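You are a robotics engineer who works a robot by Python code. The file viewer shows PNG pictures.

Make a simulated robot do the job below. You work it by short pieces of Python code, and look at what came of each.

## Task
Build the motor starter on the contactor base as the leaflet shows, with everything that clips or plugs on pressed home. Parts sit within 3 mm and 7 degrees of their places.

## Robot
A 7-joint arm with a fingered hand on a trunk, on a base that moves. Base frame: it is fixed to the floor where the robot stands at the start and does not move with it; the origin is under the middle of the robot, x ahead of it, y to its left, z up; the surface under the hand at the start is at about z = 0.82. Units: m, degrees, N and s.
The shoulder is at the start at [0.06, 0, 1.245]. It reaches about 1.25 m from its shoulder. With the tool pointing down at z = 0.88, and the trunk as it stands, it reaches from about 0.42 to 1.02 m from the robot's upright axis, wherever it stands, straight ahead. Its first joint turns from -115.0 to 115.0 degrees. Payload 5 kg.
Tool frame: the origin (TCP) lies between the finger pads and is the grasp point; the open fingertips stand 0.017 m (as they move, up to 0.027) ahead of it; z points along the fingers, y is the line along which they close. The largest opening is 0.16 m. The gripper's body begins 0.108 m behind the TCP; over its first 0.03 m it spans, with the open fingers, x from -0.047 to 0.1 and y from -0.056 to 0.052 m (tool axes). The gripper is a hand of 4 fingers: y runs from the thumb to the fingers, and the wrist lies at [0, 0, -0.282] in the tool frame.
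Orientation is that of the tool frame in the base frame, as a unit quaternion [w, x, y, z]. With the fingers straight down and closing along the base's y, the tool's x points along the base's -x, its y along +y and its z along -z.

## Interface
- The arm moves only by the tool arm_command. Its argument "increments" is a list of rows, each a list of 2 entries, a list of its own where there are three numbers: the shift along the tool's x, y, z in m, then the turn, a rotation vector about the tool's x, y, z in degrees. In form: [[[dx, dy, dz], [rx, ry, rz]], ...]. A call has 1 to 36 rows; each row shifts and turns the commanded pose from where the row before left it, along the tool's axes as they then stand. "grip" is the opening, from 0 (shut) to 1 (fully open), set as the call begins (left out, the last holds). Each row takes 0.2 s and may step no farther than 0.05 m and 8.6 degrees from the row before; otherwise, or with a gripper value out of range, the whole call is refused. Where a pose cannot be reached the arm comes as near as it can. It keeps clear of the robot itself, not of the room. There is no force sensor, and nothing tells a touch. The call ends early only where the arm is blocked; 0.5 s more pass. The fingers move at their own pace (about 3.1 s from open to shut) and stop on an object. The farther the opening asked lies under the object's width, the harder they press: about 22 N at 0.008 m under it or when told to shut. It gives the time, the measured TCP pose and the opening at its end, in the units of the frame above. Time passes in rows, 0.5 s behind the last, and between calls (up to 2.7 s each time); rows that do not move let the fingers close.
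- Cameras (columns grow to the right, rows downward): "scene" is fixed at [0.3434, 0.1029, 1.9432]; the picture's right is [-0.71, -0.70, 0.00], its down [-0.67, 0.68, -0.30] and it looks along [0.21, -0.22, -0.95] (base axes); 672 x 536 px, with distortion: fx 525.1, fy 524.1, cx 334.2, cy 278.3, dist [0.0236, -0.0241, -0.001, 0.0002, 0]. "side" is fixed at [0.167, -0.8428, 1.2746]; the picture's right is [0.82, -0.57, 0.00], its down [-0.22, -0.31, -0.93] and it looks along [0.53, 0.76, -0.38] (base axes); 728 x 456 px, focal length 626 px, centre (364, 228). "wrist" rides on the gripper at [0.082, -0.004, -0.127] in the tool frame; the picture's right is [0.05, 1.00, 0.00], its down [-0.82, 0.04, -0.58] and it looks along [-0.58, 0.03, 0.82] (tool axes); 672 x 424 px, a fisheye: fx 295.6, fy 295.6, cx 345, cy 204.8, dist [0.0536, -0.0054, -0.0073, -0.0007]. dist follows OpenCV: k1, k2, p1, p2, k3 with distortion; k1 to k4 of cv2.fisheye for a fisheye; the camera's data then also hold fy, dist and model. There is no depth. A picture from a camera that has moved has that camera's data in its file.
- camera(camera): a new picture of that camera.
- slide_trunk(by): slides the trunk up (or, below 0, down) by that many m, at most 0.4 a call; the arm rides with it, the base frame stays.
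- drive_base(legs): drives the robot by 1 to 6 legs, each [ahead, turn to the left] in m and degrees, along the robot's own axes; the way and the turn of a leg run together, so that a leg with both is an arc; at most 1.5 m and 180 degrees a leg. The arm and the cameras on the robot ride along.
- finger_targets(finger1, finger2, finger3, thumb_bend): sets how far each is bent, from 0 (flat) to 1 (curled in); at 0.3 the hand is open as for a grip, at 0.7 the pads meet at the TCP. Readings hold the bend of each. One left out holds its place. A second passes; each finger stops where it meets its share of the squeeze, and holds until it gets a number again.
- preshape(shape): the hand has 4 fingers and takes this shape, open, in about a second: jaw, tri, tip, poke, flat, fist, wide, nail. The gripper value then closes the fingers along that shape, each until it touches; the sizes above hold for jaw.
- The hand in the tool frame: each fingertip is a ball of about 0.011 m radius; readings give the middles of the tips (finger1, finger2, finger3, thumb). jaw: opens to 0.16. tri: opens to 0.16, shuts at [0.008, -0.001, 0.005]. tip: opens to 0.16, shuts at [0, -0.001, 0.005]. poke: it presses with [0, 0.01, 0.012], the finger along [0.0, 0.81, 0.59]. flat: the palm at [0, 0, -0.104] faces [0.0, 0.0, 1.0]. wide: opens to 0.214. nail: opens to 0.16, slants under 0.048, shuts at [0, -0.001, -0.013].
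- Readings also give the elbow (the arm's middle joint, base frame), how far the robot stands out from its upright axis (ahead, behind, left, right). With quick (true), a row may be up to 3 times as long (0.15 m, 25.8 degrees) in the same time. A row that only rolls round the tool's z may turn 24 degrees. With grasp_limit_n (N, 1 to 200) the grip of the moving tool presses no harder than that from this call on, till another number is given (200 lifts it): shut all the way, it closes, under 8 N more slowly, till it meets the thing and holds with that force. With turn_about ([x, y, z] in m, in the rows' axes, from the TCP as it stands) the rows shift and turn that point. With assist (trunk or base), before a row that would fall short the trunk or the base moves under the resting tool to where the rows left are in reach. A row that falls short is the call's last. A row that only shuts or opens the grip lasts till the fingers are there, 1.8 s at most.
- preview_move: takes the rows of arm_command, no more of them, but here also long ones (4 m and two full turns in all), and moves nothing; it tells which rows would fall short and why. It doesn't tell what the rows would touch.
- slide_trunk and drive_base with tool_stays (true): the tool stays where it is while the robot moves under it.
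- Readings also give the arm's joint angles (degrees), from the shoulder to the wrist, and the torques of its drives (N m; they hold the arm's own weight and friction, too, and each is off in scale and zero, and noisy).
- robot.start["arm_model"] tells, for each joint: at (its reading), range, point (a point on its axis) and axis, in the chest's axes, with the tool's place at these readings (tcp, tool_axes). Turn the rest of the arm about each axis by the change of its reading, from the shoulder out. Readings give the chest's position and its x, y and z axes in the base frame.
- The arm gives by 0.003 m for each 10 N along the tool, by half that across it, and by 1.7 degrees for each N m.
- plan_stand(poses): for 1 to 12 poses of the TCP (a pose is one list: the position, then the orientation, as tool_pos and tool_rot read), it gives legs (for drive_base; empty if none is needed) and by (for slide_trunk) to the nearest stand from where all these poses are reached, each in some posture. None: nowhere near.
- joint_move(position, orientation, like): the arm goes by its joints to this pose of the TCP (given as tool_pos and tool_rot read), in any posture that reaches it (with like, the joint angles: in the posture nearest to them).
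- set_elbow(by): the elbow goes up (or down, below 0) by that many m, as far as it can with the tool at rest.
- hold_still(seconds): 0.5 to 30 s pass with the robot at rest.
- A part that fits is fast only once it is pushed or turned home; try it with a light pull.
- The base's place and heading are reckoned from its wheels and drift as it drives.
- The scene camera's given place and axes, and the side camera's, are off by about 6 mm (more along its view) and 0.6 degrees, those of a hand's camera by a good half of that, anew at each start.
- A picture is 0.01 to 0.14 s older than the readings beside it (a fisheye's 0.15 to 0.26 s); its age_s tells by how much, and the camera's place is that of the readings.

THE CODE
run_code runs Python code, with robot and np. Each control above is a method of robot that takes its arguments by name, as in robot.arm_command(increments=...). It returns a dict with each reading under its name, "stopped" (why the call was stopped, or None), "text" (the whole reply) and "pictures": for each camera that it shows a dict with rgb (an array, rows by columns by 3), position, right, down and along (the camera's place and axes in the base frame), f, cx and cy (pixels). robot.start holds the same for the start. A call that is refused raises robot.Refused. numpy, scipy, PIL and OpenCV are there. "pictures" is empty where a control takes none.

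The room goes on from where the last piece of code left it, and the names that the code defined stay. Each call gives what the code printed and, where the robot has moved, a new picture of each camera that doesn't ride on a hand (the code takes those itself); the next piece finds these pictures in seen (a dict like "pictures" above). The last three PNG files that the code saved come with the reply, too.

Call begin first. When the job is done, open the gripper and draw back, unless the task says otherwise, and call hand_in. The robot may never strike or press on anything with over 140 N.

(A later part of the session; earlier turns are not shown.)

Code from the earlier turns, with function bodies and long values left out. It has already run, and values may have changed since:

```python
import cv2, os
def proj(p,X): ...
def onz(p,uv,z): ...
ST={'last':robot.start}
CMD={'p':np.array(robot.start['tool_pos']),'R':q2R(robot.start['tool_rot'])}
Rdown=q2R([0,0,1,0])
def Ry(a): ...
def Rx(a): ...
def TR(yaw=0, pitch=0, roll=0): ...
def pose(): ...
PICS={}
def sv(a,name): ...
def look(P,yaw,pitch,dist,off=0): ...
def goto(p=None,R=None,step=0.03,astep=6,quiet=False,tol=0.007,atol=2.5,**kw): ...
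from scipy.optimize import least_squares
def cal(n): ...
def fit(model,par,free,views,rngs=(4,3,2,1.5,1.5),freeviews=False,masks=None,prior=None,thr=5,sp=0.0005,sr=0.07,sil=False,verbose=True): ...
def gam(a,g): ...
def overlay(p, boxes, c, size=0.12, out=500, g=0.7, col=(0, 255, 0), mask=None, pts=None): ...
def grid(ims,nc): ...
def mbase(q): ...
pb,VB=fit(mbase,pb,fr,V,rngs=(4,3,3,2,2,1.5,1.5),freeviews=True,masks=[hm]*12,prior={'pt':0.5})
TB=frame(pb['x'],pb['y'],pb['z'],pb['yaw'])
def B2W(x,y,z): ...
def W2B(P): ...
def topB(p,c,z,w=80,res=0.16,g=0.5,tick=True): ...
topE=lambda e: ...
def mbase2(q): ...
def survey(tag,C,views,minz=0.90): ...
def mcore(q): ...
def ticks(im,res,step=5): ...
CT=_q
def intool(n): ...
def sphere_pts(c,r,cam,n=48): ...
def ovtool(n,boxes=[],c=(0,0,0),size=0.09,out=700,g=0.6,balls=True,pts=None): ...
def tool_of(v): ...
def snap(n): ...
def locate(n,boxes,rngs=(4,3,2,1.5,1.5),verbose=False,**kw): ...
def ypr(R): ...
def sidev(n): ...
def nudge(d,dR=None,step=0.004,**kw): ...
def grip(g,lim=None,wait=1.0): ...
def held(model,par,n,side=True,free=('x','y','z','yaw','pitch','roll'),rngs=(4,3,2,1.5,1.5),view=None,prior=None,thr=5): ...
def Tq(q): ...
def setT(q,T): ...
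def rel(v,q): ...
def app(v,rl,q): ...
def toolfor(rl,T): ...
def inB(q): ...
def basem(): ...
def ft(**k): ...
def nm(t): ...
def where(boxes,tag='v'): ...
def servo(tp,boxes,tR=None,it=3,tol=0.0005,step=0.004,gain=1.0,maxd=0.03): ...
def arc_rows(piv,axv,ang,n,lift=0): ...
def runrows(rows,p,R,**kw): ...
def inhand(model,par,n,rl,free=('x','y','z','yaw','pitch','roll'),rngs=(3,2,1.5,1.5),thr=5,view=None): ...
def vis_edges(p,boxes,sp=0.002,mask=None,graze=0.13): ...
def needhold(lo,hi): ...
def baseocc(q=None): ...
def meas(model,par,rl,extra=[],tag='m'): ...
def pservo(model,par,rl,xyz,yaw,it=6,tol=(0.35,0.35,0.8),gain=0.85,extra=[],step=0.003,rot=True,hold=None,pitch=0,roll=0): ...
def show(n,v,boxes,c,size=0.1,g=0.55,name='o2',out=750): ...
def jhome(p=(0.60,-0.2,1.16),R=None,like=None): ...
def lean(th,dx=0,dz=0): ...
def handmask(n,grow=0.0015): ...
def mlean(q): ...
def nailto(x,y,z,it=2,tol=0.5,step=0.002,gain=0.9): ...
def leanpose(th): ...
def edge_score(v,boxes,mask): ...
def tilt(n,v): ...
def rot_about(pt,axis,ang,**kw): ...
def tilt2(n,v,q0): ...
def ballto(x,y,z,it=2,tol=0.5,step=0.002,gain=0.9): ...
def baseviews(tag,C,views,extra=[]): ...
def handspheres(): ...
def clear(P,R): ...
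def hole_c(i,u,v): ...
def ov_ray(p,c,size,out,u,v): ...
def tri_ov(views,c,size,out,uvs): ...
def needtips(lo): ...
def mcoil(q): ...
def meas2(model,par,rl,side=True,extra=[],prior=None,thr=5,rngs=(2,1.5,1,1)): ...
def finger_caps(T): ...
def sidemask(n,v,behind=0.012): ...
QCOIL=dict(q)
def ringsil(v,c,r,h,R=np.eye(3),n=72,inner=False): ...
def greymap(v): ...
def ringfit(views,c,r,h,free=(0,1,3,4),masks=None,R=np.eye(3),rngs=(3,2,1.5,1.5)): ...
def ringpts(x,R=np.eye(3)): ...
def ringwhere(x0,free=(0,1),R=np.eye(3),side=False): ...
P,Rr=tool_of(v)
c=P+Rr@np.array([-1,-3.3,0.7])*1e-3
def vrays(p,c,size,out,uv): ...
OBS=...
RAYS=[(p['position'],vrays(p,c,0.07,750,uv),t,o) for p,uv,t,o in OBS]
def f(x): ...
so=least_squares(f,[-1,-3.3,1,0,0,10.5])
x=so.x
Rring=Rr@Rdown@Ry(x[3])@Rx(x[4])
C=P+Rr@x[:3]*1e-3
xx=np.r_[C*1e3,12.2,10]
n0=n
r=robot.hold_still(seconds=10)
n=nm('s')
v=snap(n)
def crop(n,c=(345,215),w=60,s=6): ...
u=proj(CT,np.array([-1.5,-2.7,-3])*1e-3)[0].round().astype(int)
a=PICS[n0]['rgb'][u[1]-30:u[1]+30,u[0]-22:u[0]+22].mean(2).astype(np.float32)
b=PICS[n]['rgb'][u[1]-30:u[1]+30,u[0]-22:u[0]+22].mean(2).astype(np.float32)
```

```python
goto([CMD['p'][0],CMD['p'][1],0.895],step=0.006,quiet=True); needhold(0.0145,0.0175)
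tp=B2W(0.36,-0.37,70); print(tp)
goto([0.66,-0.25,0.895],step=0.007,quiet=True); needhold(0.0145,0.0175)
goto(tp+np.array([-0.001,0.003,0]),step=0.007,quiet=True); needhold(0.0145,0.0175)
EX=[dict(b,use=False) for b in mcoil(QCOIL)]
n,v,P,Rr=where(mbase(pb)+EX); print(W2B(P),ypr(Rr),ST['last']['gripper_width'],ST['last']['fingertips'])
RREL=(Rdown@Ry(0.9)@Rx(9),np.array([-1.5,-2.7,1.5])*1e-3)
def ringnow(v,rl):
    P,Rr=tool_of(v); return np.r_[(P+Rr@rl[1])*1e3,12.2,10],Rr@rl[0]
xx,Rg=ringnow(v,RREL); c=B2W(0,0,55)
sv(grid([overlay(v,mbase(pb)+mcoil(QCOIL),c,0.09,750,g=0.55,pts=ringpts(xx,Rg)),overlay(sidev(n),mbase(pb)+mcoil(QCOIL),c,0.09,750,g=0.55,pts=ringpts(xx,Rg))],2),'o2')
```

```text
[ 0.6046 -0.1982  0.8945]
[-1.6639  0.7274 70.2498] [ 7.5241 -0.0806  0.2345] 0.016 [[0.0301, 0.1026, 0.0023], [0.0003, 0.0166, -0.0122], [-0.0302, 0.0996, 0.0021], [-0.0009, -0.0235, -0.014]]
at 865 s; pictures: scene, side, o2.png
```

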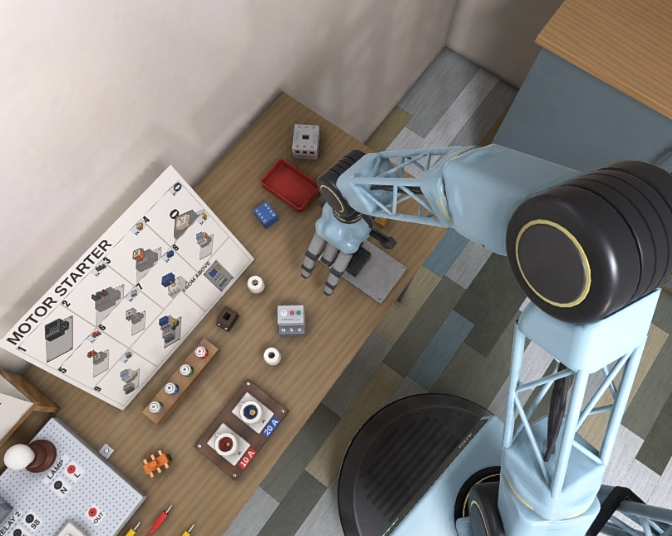

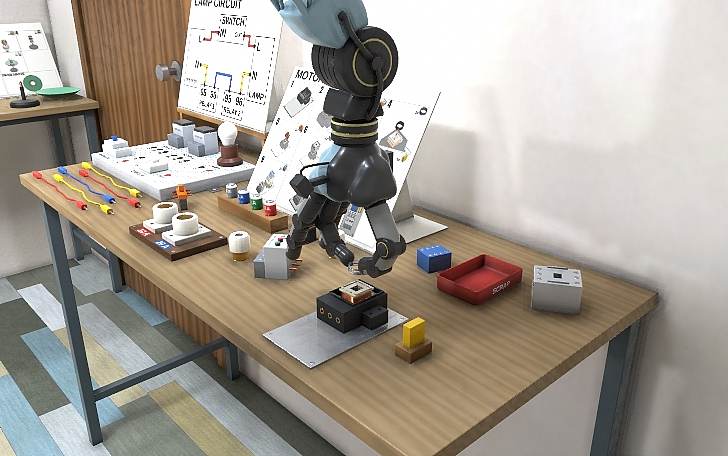

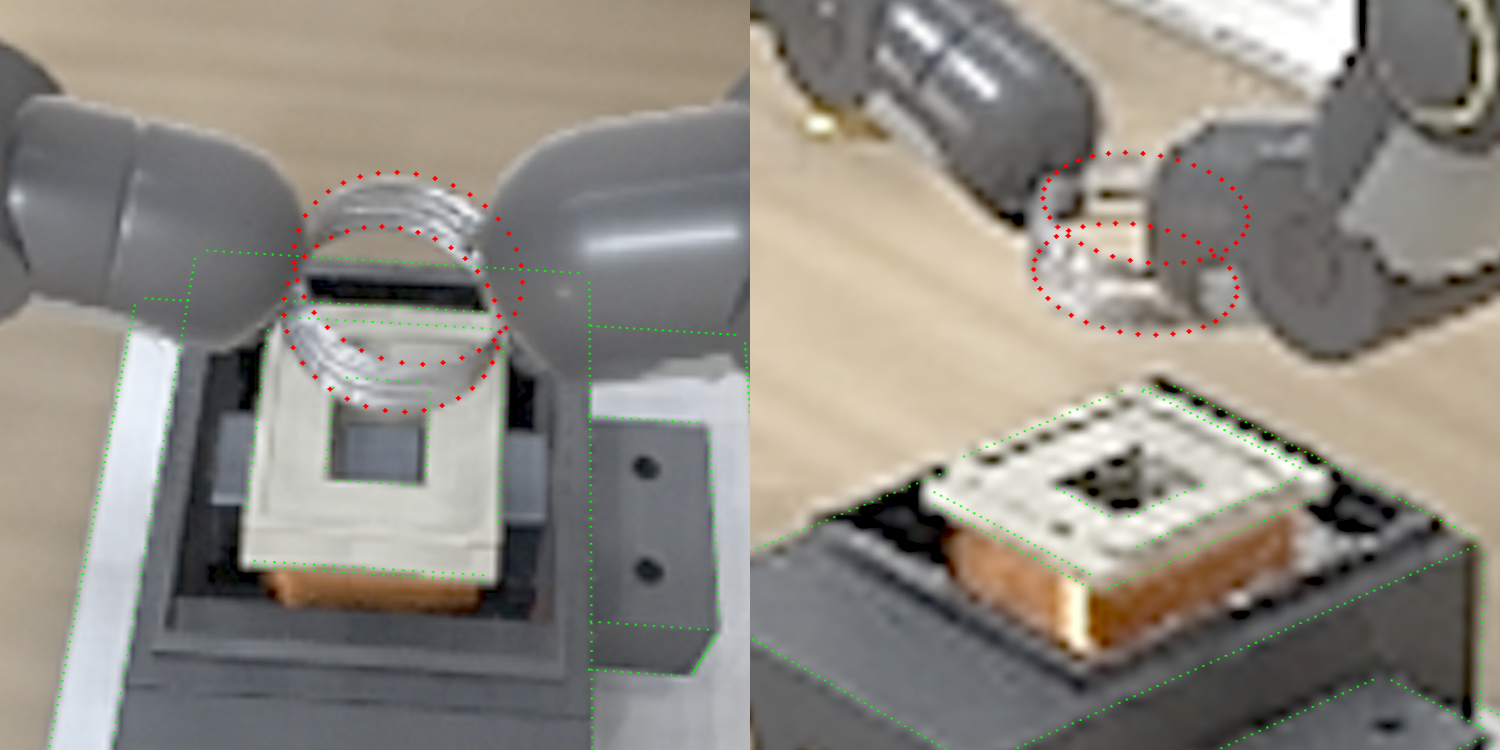

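```python
def rservo(xyz,Rt,it=5,tol=(0.3,0.3,0.6)):
    tp=B2W(*xyz)-Rt@RREL[1]
    for i in range(it+1):
        n,v,P,R=where(mbase(pb)+EX); needhold(0.0145,0.0175)
        C=P+R@RREL[1]; d=B2W(*xyz)-C; print(' ring',W2B(C).round(2),ypr(R).round(2))
        if i==it or (abs(d@TB[0]*1000)<np.array(tol)).all(): break
        nudge(d*(0.85 if np.linalg.norm(d)<0.003 else 1),step=0.003,quiet=True)
    return n,v
goto(CMD['p']+[0,0,-0.01],TR(7.57,0,-4),step=0.003,astep=1,quiet=True)
n,v=rservo((0.36,-0.37,48),TR(7.57,0,-4))
xx,Rg=ringnow(v,RREL); c=B2W(0,0,45)
fr=np.array([B2W(0.36+a,-0.37+b,42.6) for a in(-13.4,13.4) for b in(-13.9,13.9)])
sv(grid([overlay(v,mbase(pb)+mcoil(QCOIL),c,0.07,750,g=0.9,pts=np.vstack([ringpts(xx,Rg),fr])),overlay(sidev(n),mbase(pb)+mcoil(QCOIL),c,0.07,750,g=0.9,pts=ringpts(xx,Rg))],2),'o2')
```

```text
ring [-0.34 -2.95 59.28] [ 7.52  0.01 -3.57]
 ring [ 1.17  1.12 48.35] [ 7.53 -0.02 -3.55]
 ring [ 1.01 -0.41 48.21] [ 7.54  0.04 -3.53]
 ring [-0.27 -0.33 48.04] [ 7.55 -0.01 -3.52]
 ring [-0.27 -0.32 48.03] [ 7.55 -0.01 -3.52]
 ring [ 0.36 -1.1  46.86] [ 7.53  0.03 -3.58]
at 873 s; pictures: scene, side, o2.png
```

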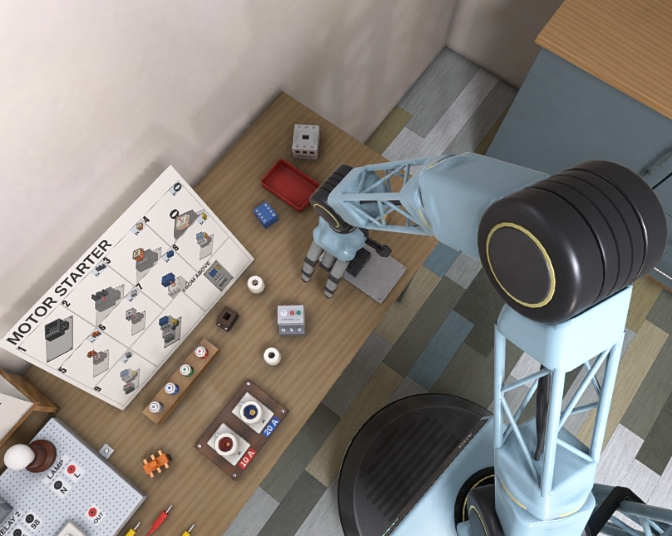

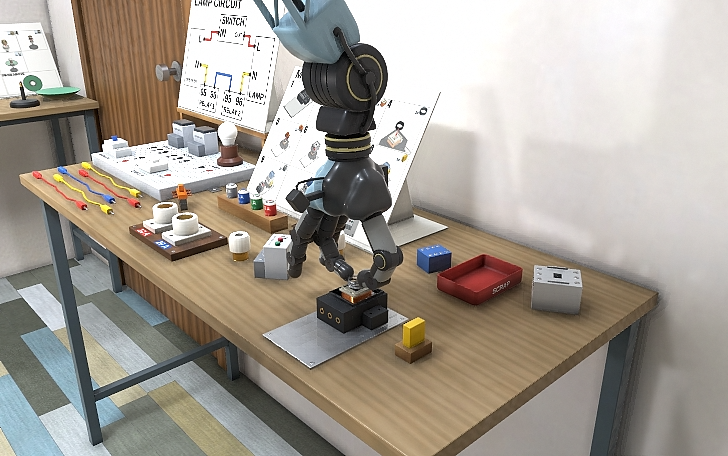

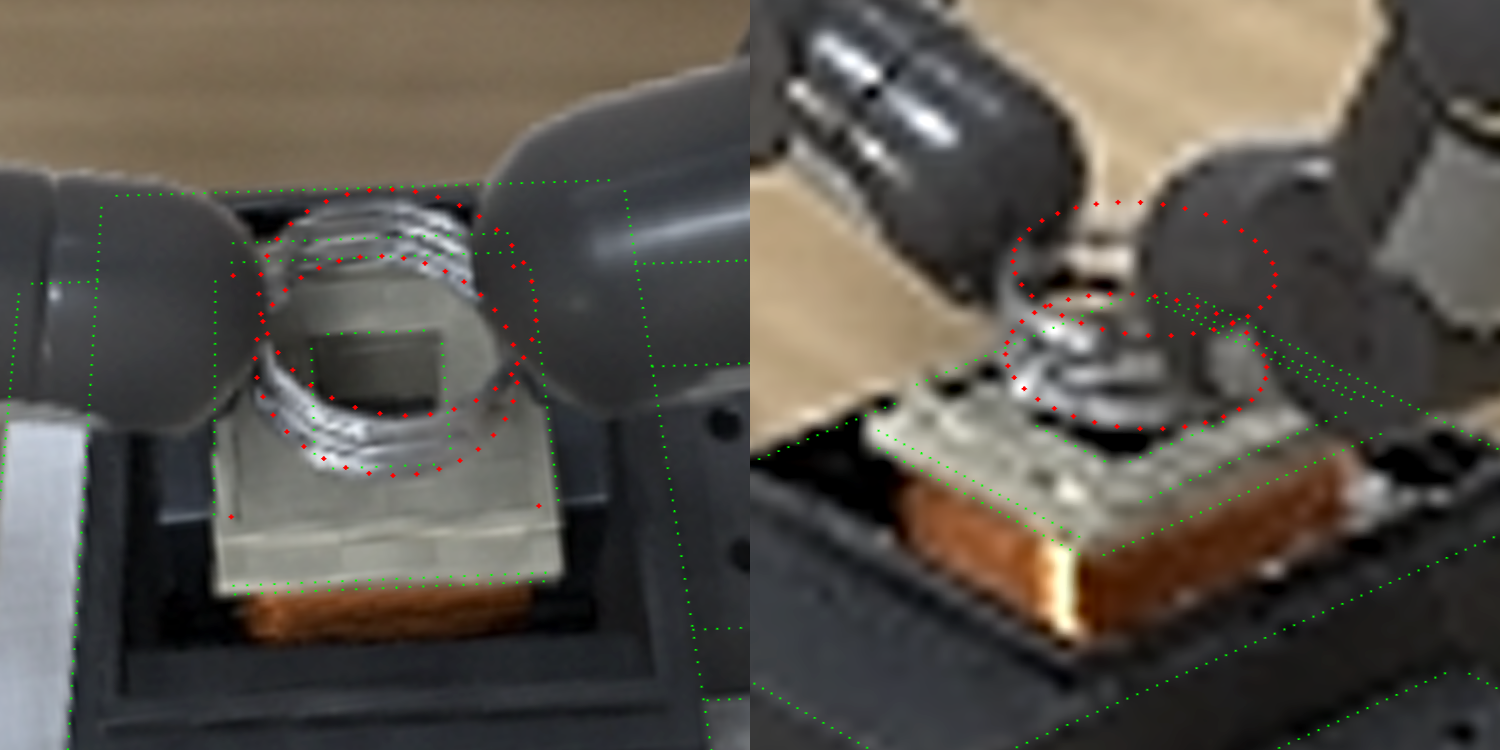

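```python
nudge([0,0.0003,-0.003],step=0.001,quiet=True)
n,v=rservo((0.3,-0.8,42.2),TR(7.57,0,-4),it=4,tol=(0.5,0.5,0.6))
xx,Rg=ringnow(v,RREL); print(ST['last']['fingertips'])
sv(grid([overlay(v,mbase(pb)+mcoil(QCOIL),c,0.06,750,g=0.8,pts=np.vstack([fr])),overlay(sidev(n),[],c,0.07,750,g=0.9)],2),'o2')
```

```text
ring [ 0.95 -0.98 44.42] [ 7.54 -0.   -3.57]
 ring [-0.43 -0.8  42.34] [ 7.54 -0.03 -3.52]
Traceback (most recent call last):
  File "code88", line 2, in <module>
    n,v=rservo((0.3,-0.8,42.2),TR(7.57,0,-4),it=4,tol=(0.5,0.5,0.6))
        ~~~~~~^^^^^^^^^^^^^^^^^^^^^^^^^^^^^^^^^^^^^^^^^^^^^^^^^^^^^^
  File "code87", line 4, in rservo
    n,v,P,R=where(mbase(pb)+EX); needhold(0.0145,0.0175)
                                 ~~~~~~~~^^^^^^^^^^^^^^^
  File "code43", line 3, in needhold
    w=ST['last']['gripper_width']; assert lo<w<hi,('width',w)
                                          ^^^^^^^
AssertionError: ('width', 0.0143)
at 876 s; pictures: scene, side
```

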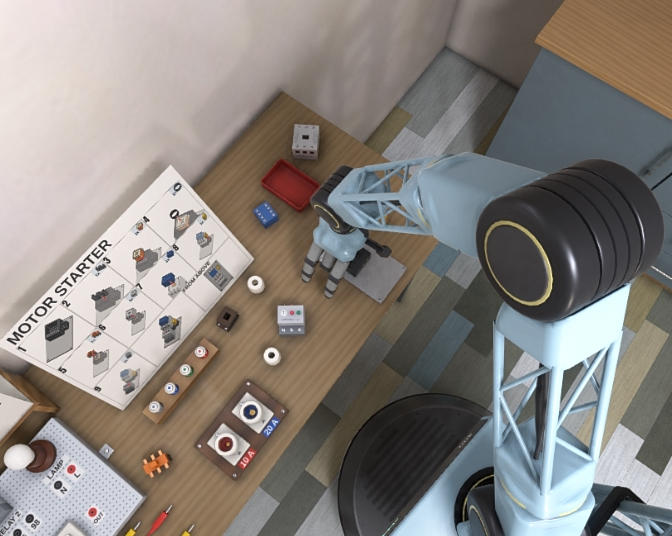

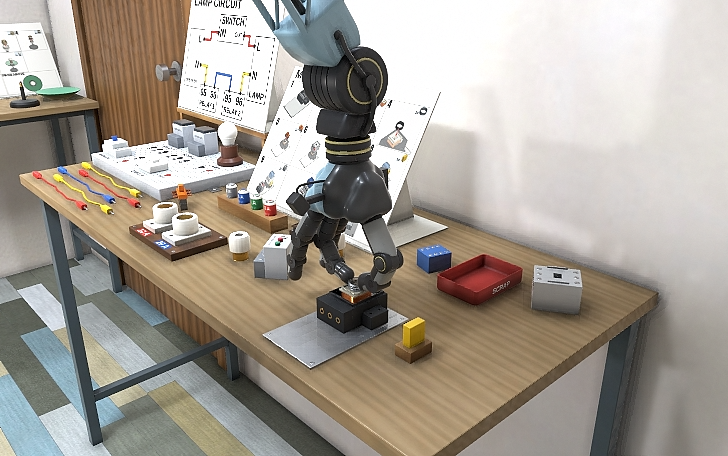

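```python
n,v,P,R=where(mbase(pb)+EX); print(W2B(P+R@RREL[1]),ST['last']['gripper_width'],ST['last']['fingertips'])
sv(grid([overlay(v,mbase(pb)+mcoil(QCOIL),c,0.06,750,g=0.8,pts=np.vstack([fr])),overlay(sidev(n),[],c,0.07,750,g=0.9)],2),'o2')
```

```text
[ 0.2808 -1.6425 43.1105] 0.014 [[0.0302, 0.0995, 0.0015], [0.0, 0.0154, -0.0105], [-0.0302, 0.0996, 0.0021], [0.0002, -0.0248, -0.0129]]
at 876 s; pictures: scene, side, o2.png
```

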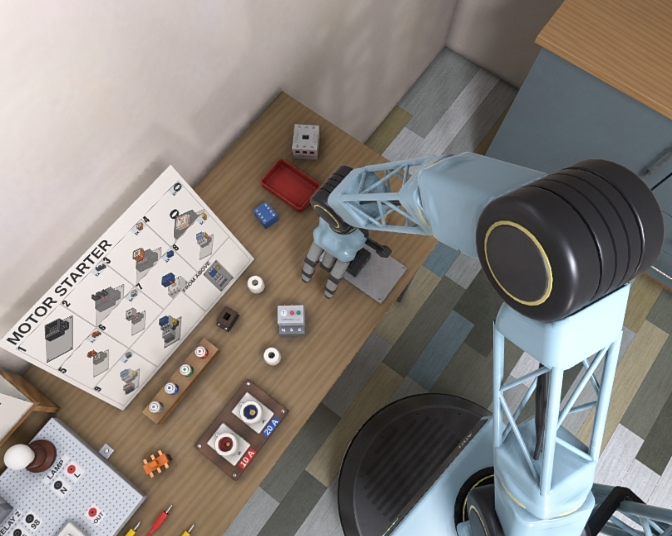

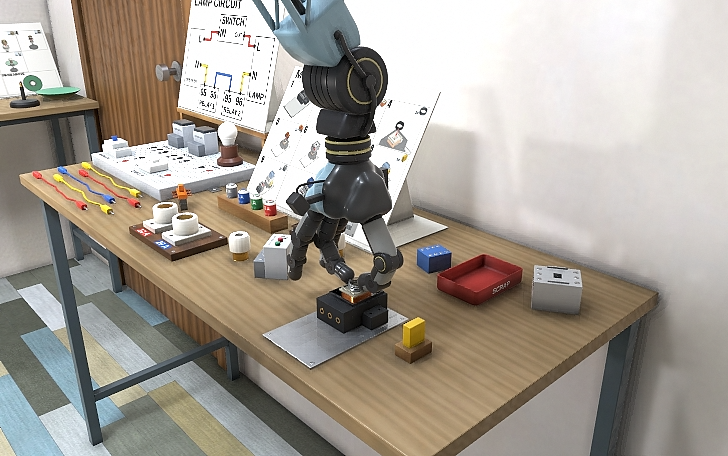

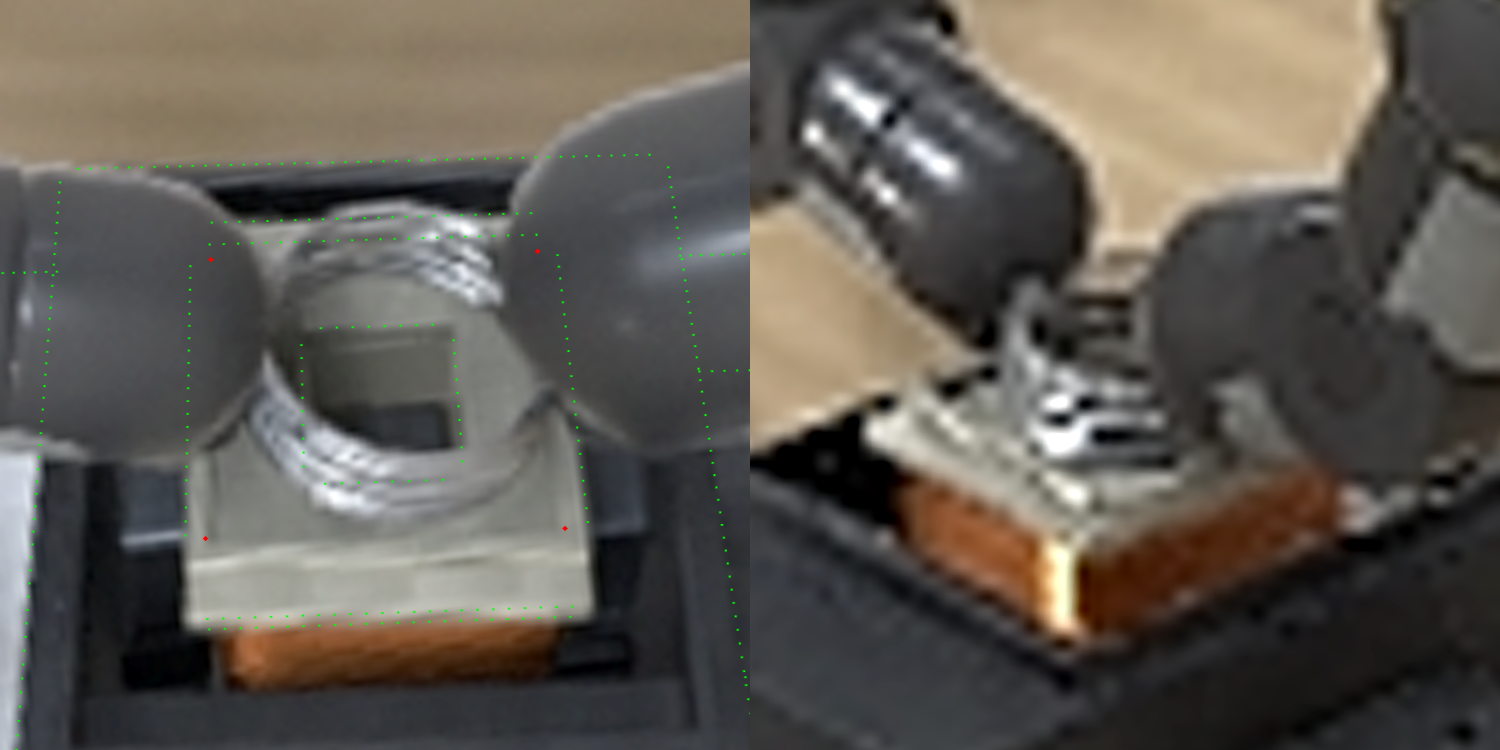

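```python
grip(0.185,wait=2.0)
n,v,P,R=where(mbase(pb)+EX); print(W2B(P+R@RREL[1]),ST['last']['gripper_width'],ST['last']['fingertips'])
xr=np.r_[B2W(0.36,-0.37,40.5)*1e3,12.2,10]
sv(grid([overlay(v,mbase(pb)+mcoil(QCOIL),c,0.06,750,g=0.8,pts=np.vstack([fr,ringpts(xr)])),overlay(sidev(n),[],c,0.07,750,g=0.9,pts=ringpts(xr))],2),'o2')
```

```text
grip 0.185 w 0.0305 tips [[0.0001, 0.0252, -0.0119], [0.0003, -0.0272, -0.0141]]
[ 0.2762 -1.6781 43.1664] 0.0305 [[0.0301, 0.124, -0.0153], [0.0001, 0.0252, -0.0119], [-0.03, 0.125, -0.0148], [0.0003, -0.0272, -0.0141]]
at 881 s; pictures: scene, side, o2.png
```

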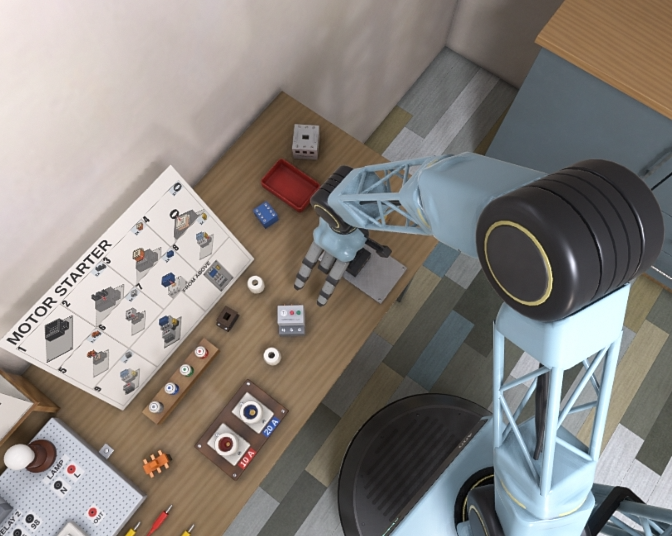

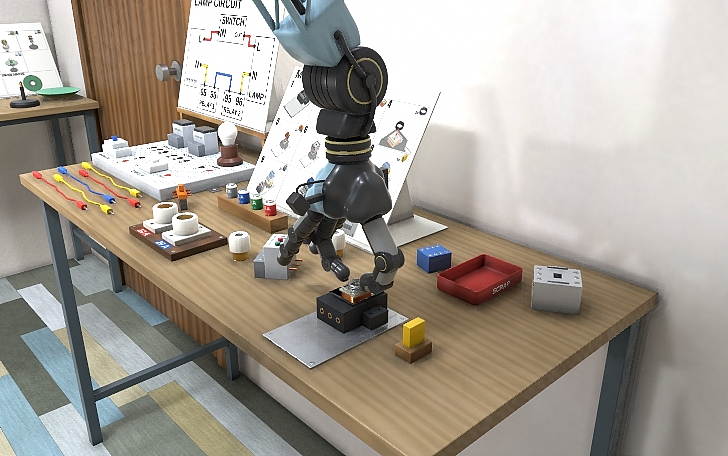

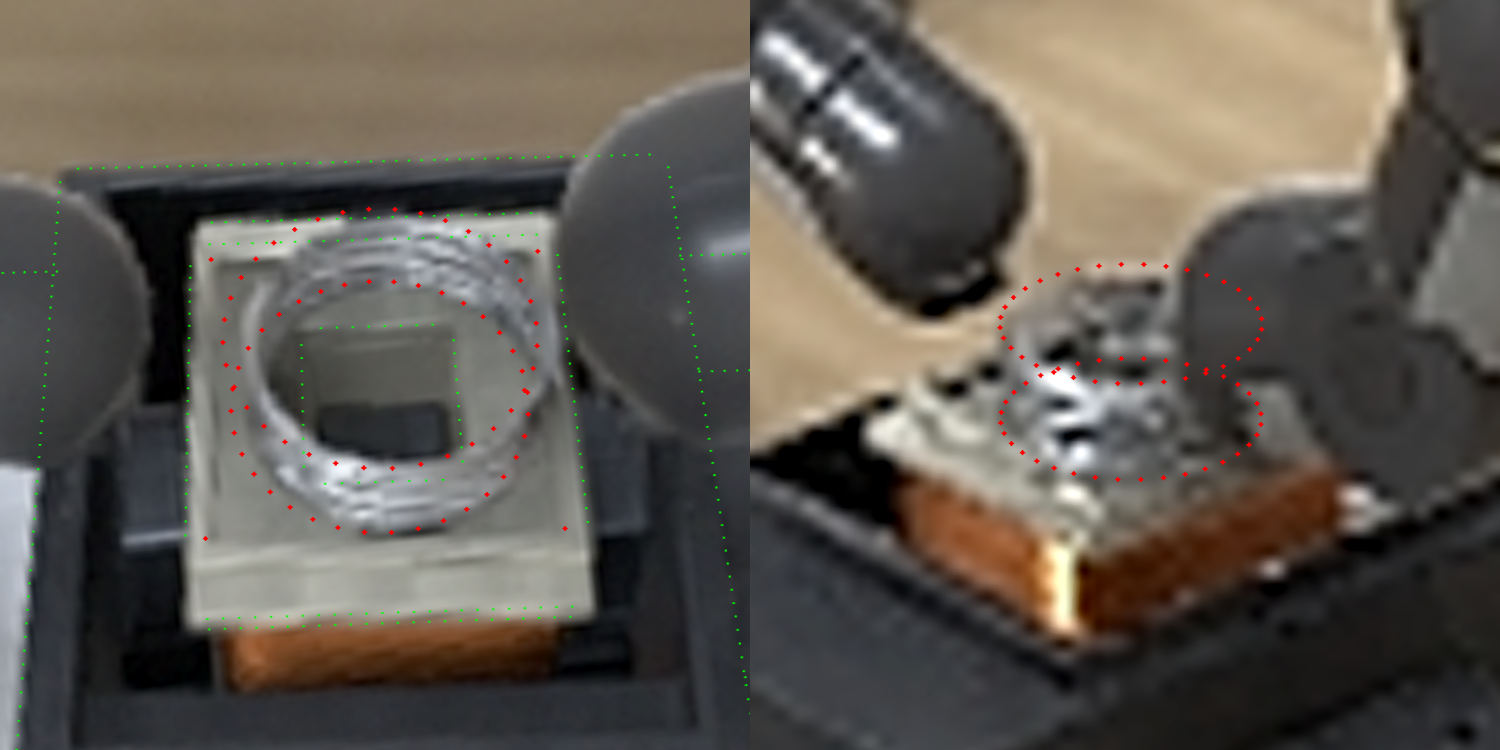

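```python
nudge([0,-0.001,0.002],step=0.002,quiet=True)
grip(0.27,wait=1.0)
nudge([0,0,0.03],step=0.005,quiet=True)
goto(CMD['p']+[0,0,0.03],TR(7.57,0,0),quiet=True)
r=robot.preshape(shape='tip'); ST['last']=r
ns,vs=baseviews('sp',B2W(0,0,45),[(7.6,-20,0.19),(60,0,0.185),(-60,0,0.185)],extra=EX)
xr=ringfit(vs,B2W(0.36,-1.5,40.5),0.012,0.0095*1e0,free=(0,1,3,4),masks=[handmask(k) for k in ns]) if False else None
xr=ringfit(vs,B2W(0.36,-1.5,40.5),12.0,9.5,free=(0,1,3,4),masks=[handmask(k) for k in ns]); print(W2B(xr[:3]*1e-3))
sv(grid([overlay(v,[],c,0.06,500,g=0.8,pts=ringpts(xr)) for v in vs]+[overlay(v,[],c,0.06,500,g=0.8) for v in vs],3),'o2')
```

```text
grip 0.27 w 0.041 tips [[-0.0002, 0.0322, -0.0116], [-0.0001, -0.0336, -0.0141]]
ring [ 604.23 -199.22  864.99   11.45   11.32] n 141 med 0.52
[-0.1704 -1.2992 40.5   ]
at 896 s; pictures: scene, side, o2.png
```

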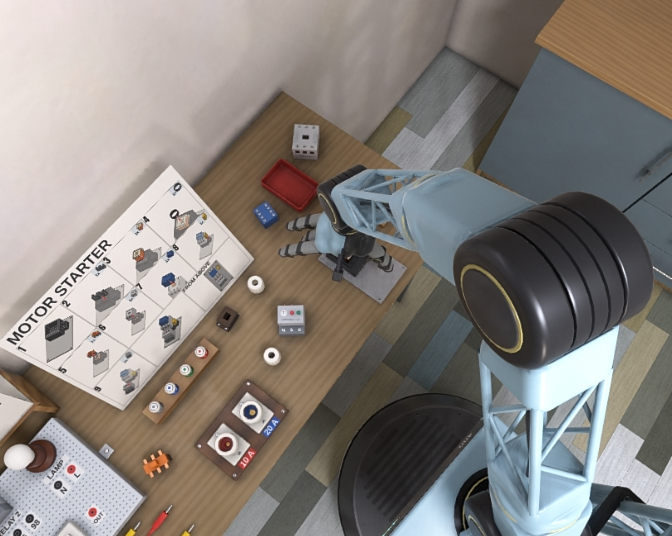

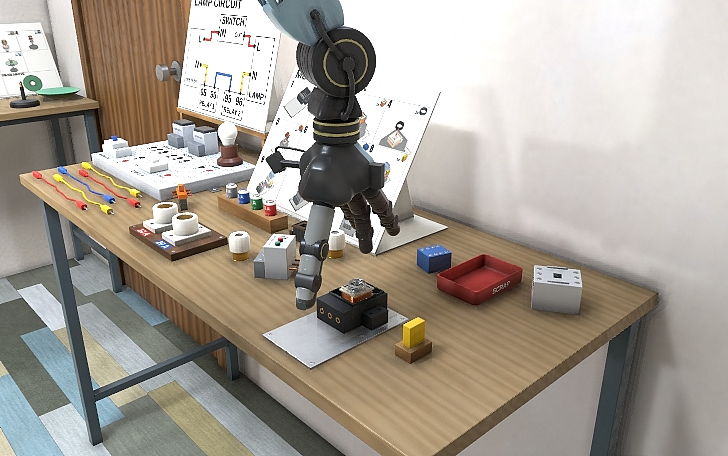

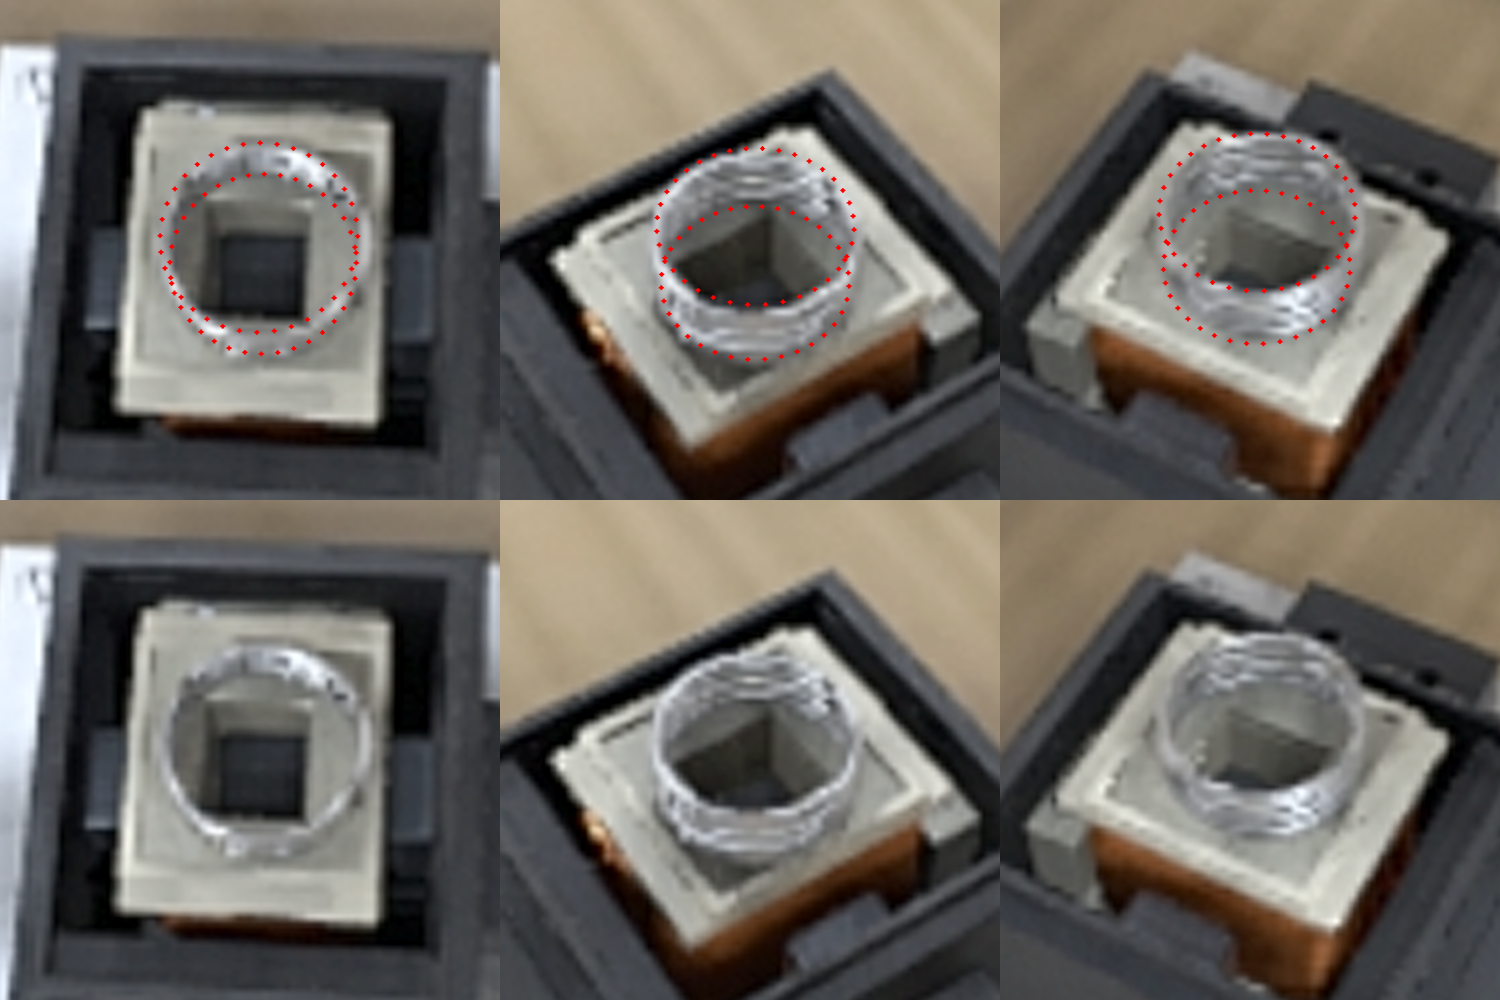

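```python
SPR=xr.copy()
goto([0.58,-0.2,1.03],TR(0,0),quiet=True)
C=np.array([0.562,0.367,0.845])
P,R=look(C,10,0,0.24); print(P,clear(P,R))
goto([0.55,0.1,1.03],TR(10,0),step=0.04,quiet=True); goto([P[0],P[1],1.03],R,step=0.04,quiet=True); goto(P,R)
n=nm('k'); v=snap(n); sv(gam(PICS[n]['rgb'],0.7),'w'); sv(overlay(v,[],C,0.2,900),'o2'); print(ST['last']['joint angles'])
```

```text
[0.5069 0.3541 0.9139] (np.float64(0.179), np.float64(0.332))
 t 903.4 pos [0.5055 0.3533 0.9165] err mm [-1.4 -0.8  2.6] rot err [ 0.11  0.01 -0.13] w 0.1598 stop None
[-12.1, 29.6, 32.1, 117.3, -24.2, 39.5, -40.1]
at 904 s; pictures: scene, side, w.png, o2.png
```

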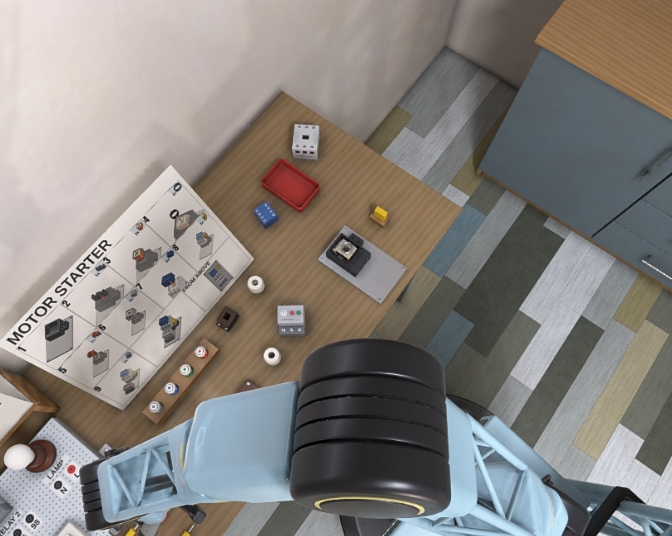

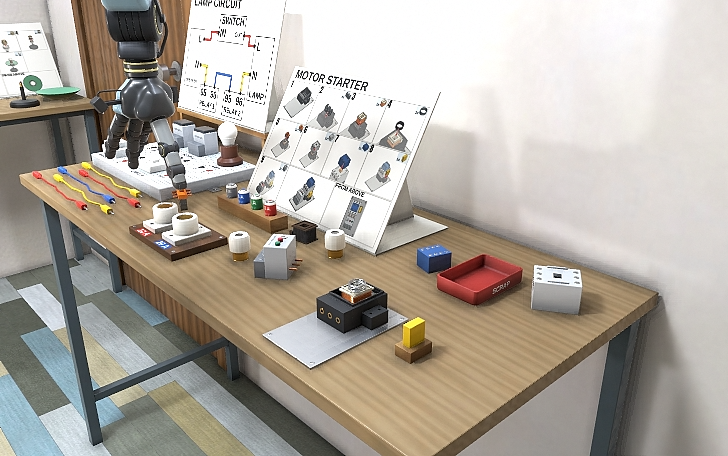

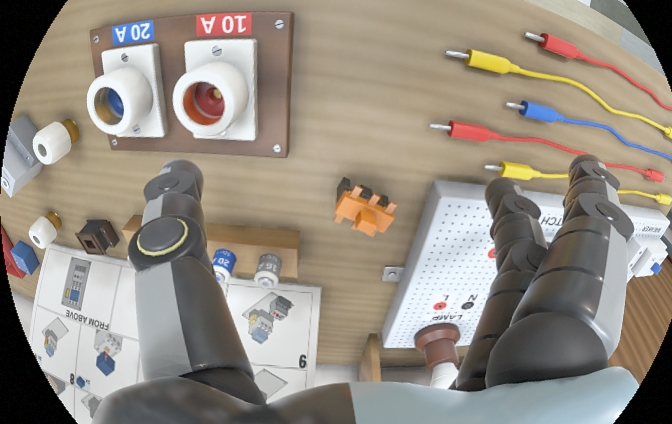

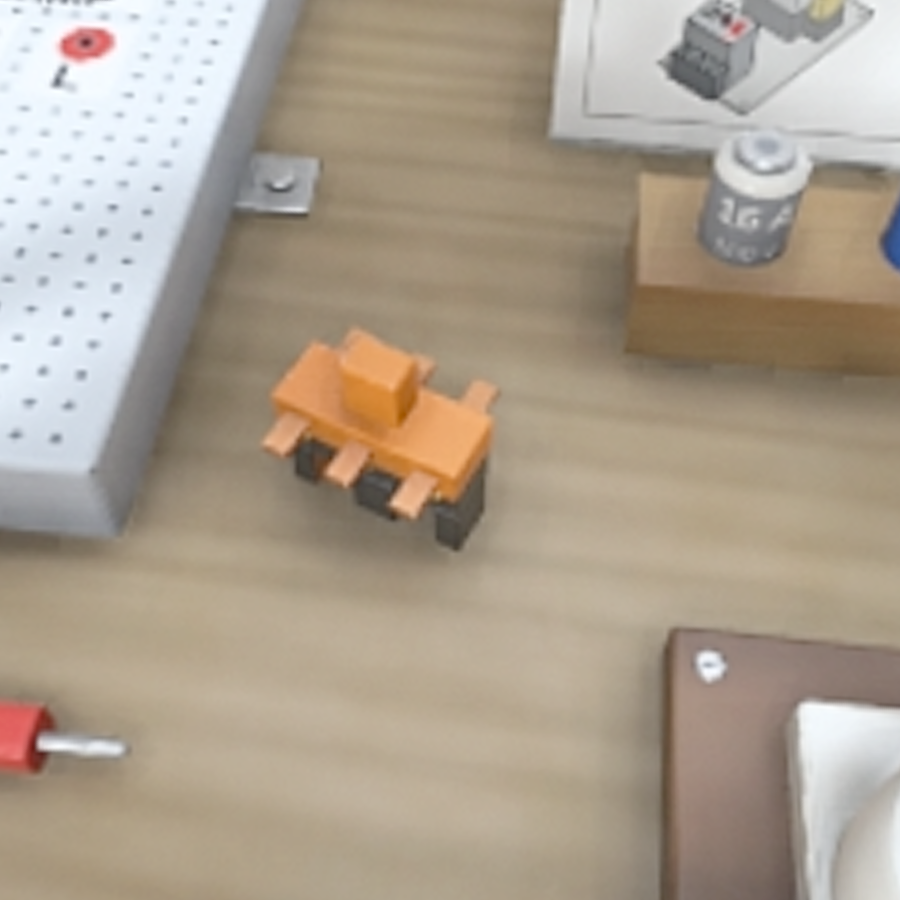

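View /workdir/runs/start0/La.png

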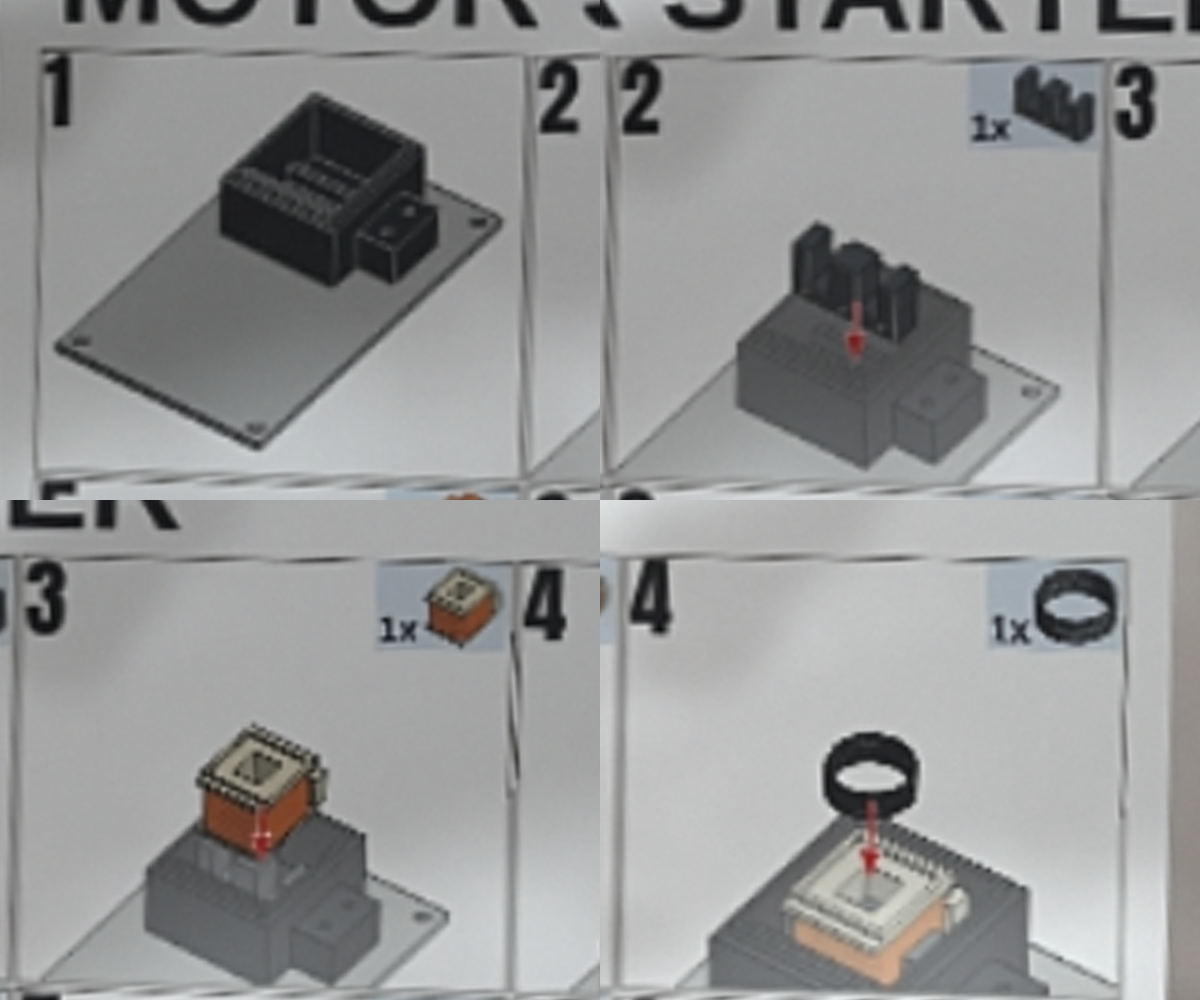

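View /workdir/runs/start0/Lb.png

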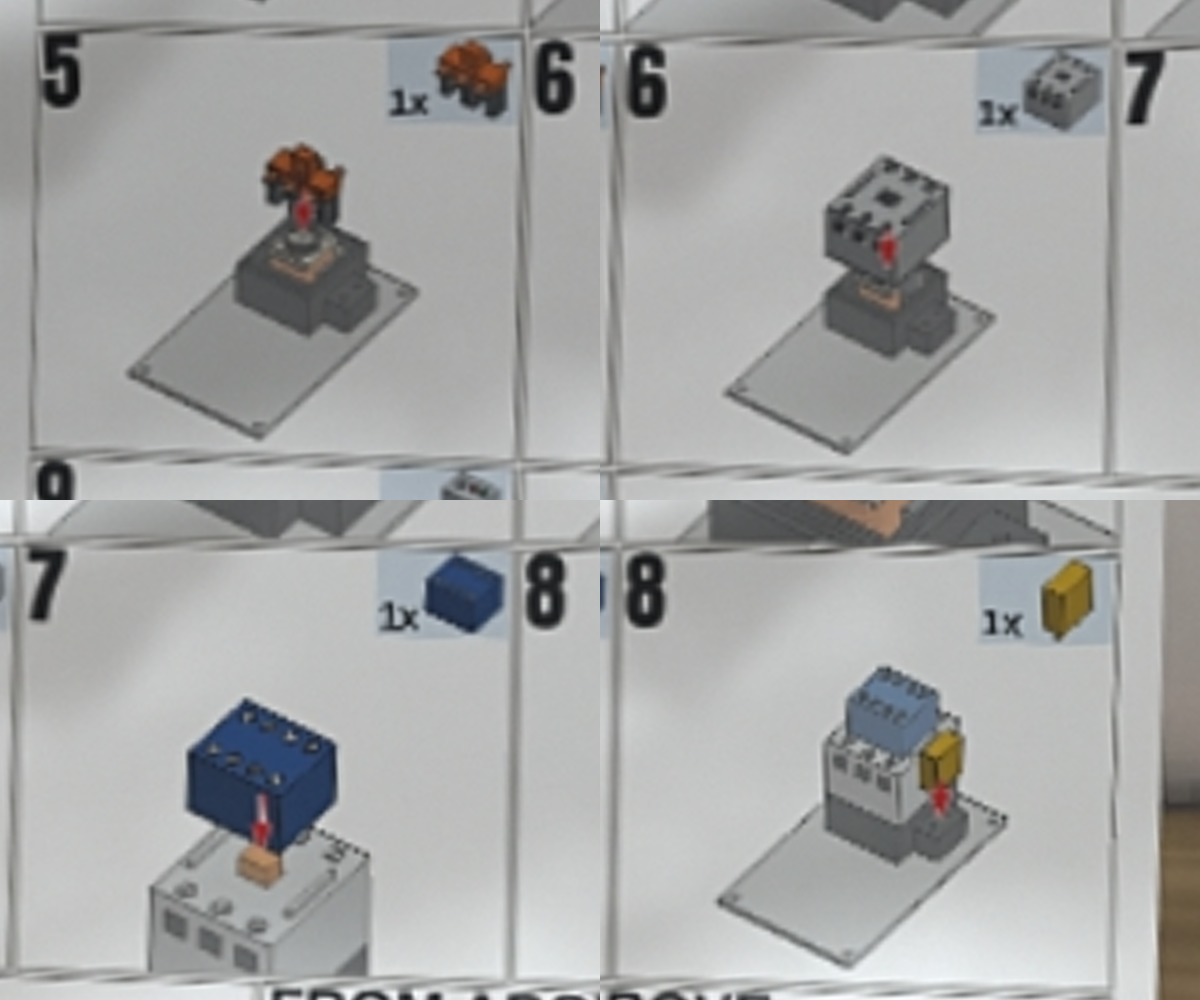

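View /workdir/runs/start0/Lc.png

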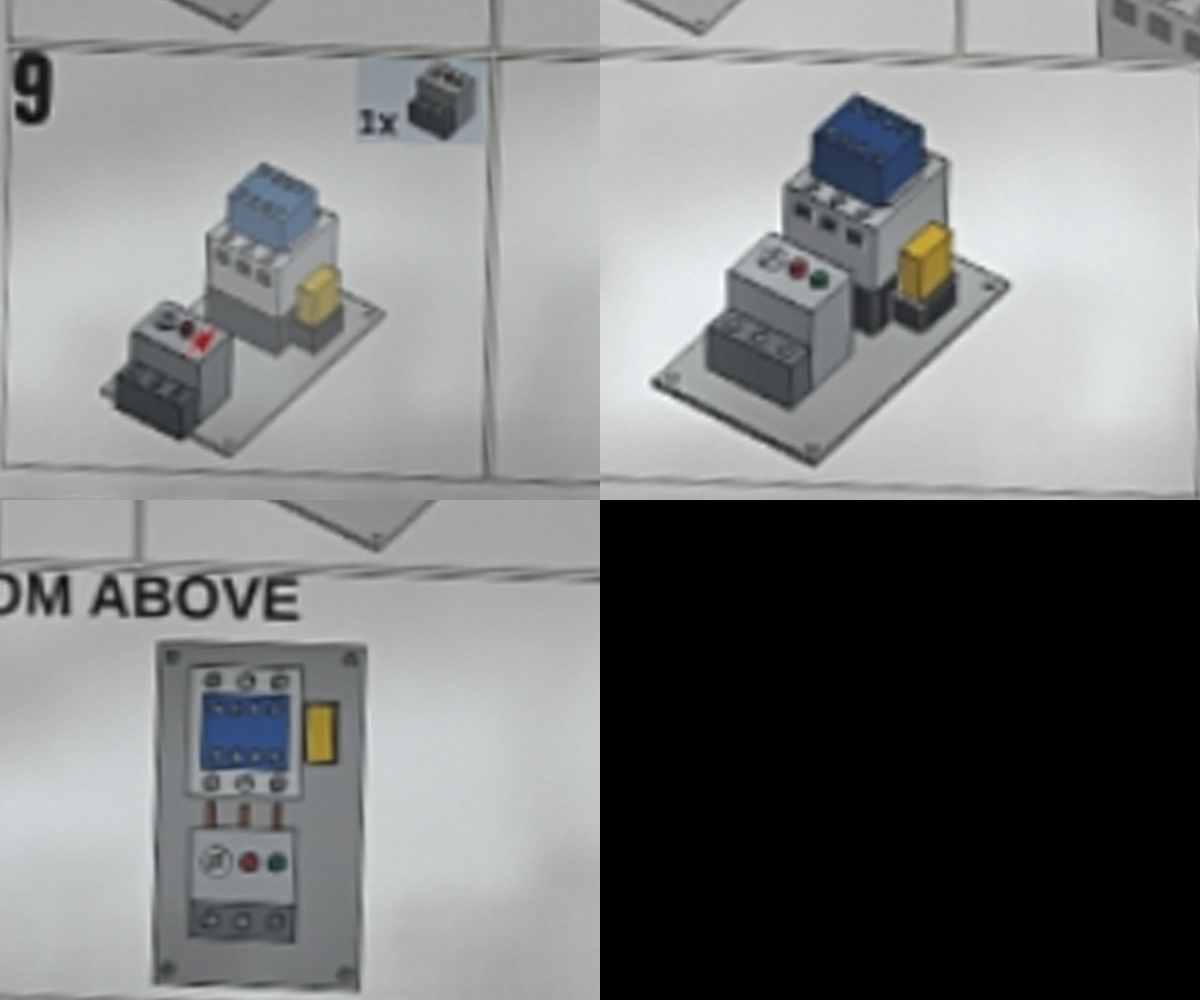

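```python
KC=onz(v,proj(v,C)[0][None],0.845)[0]
KN=[n]+survey('ka',C+[-0.003,0,0.0],[(-10,-25,0.19),(35,0,0.18),(70,-10,0.19),(-45,0,0.18),(-80,-10,0.19),(-10,20,0.18)],minz=0.905)
KV=[cal(k) for k in KN]
sv(grid([overlay(v,[],C,0.08,500) for v in KV[1:]],3),'o2'); print(ST['last']['joint angles'])
```

```text
[-46.7, 18.1, 11.9, 130.5, -45.6, 31.8, 17.2]
at 919 s; pictures: scene, side, o2.png
```

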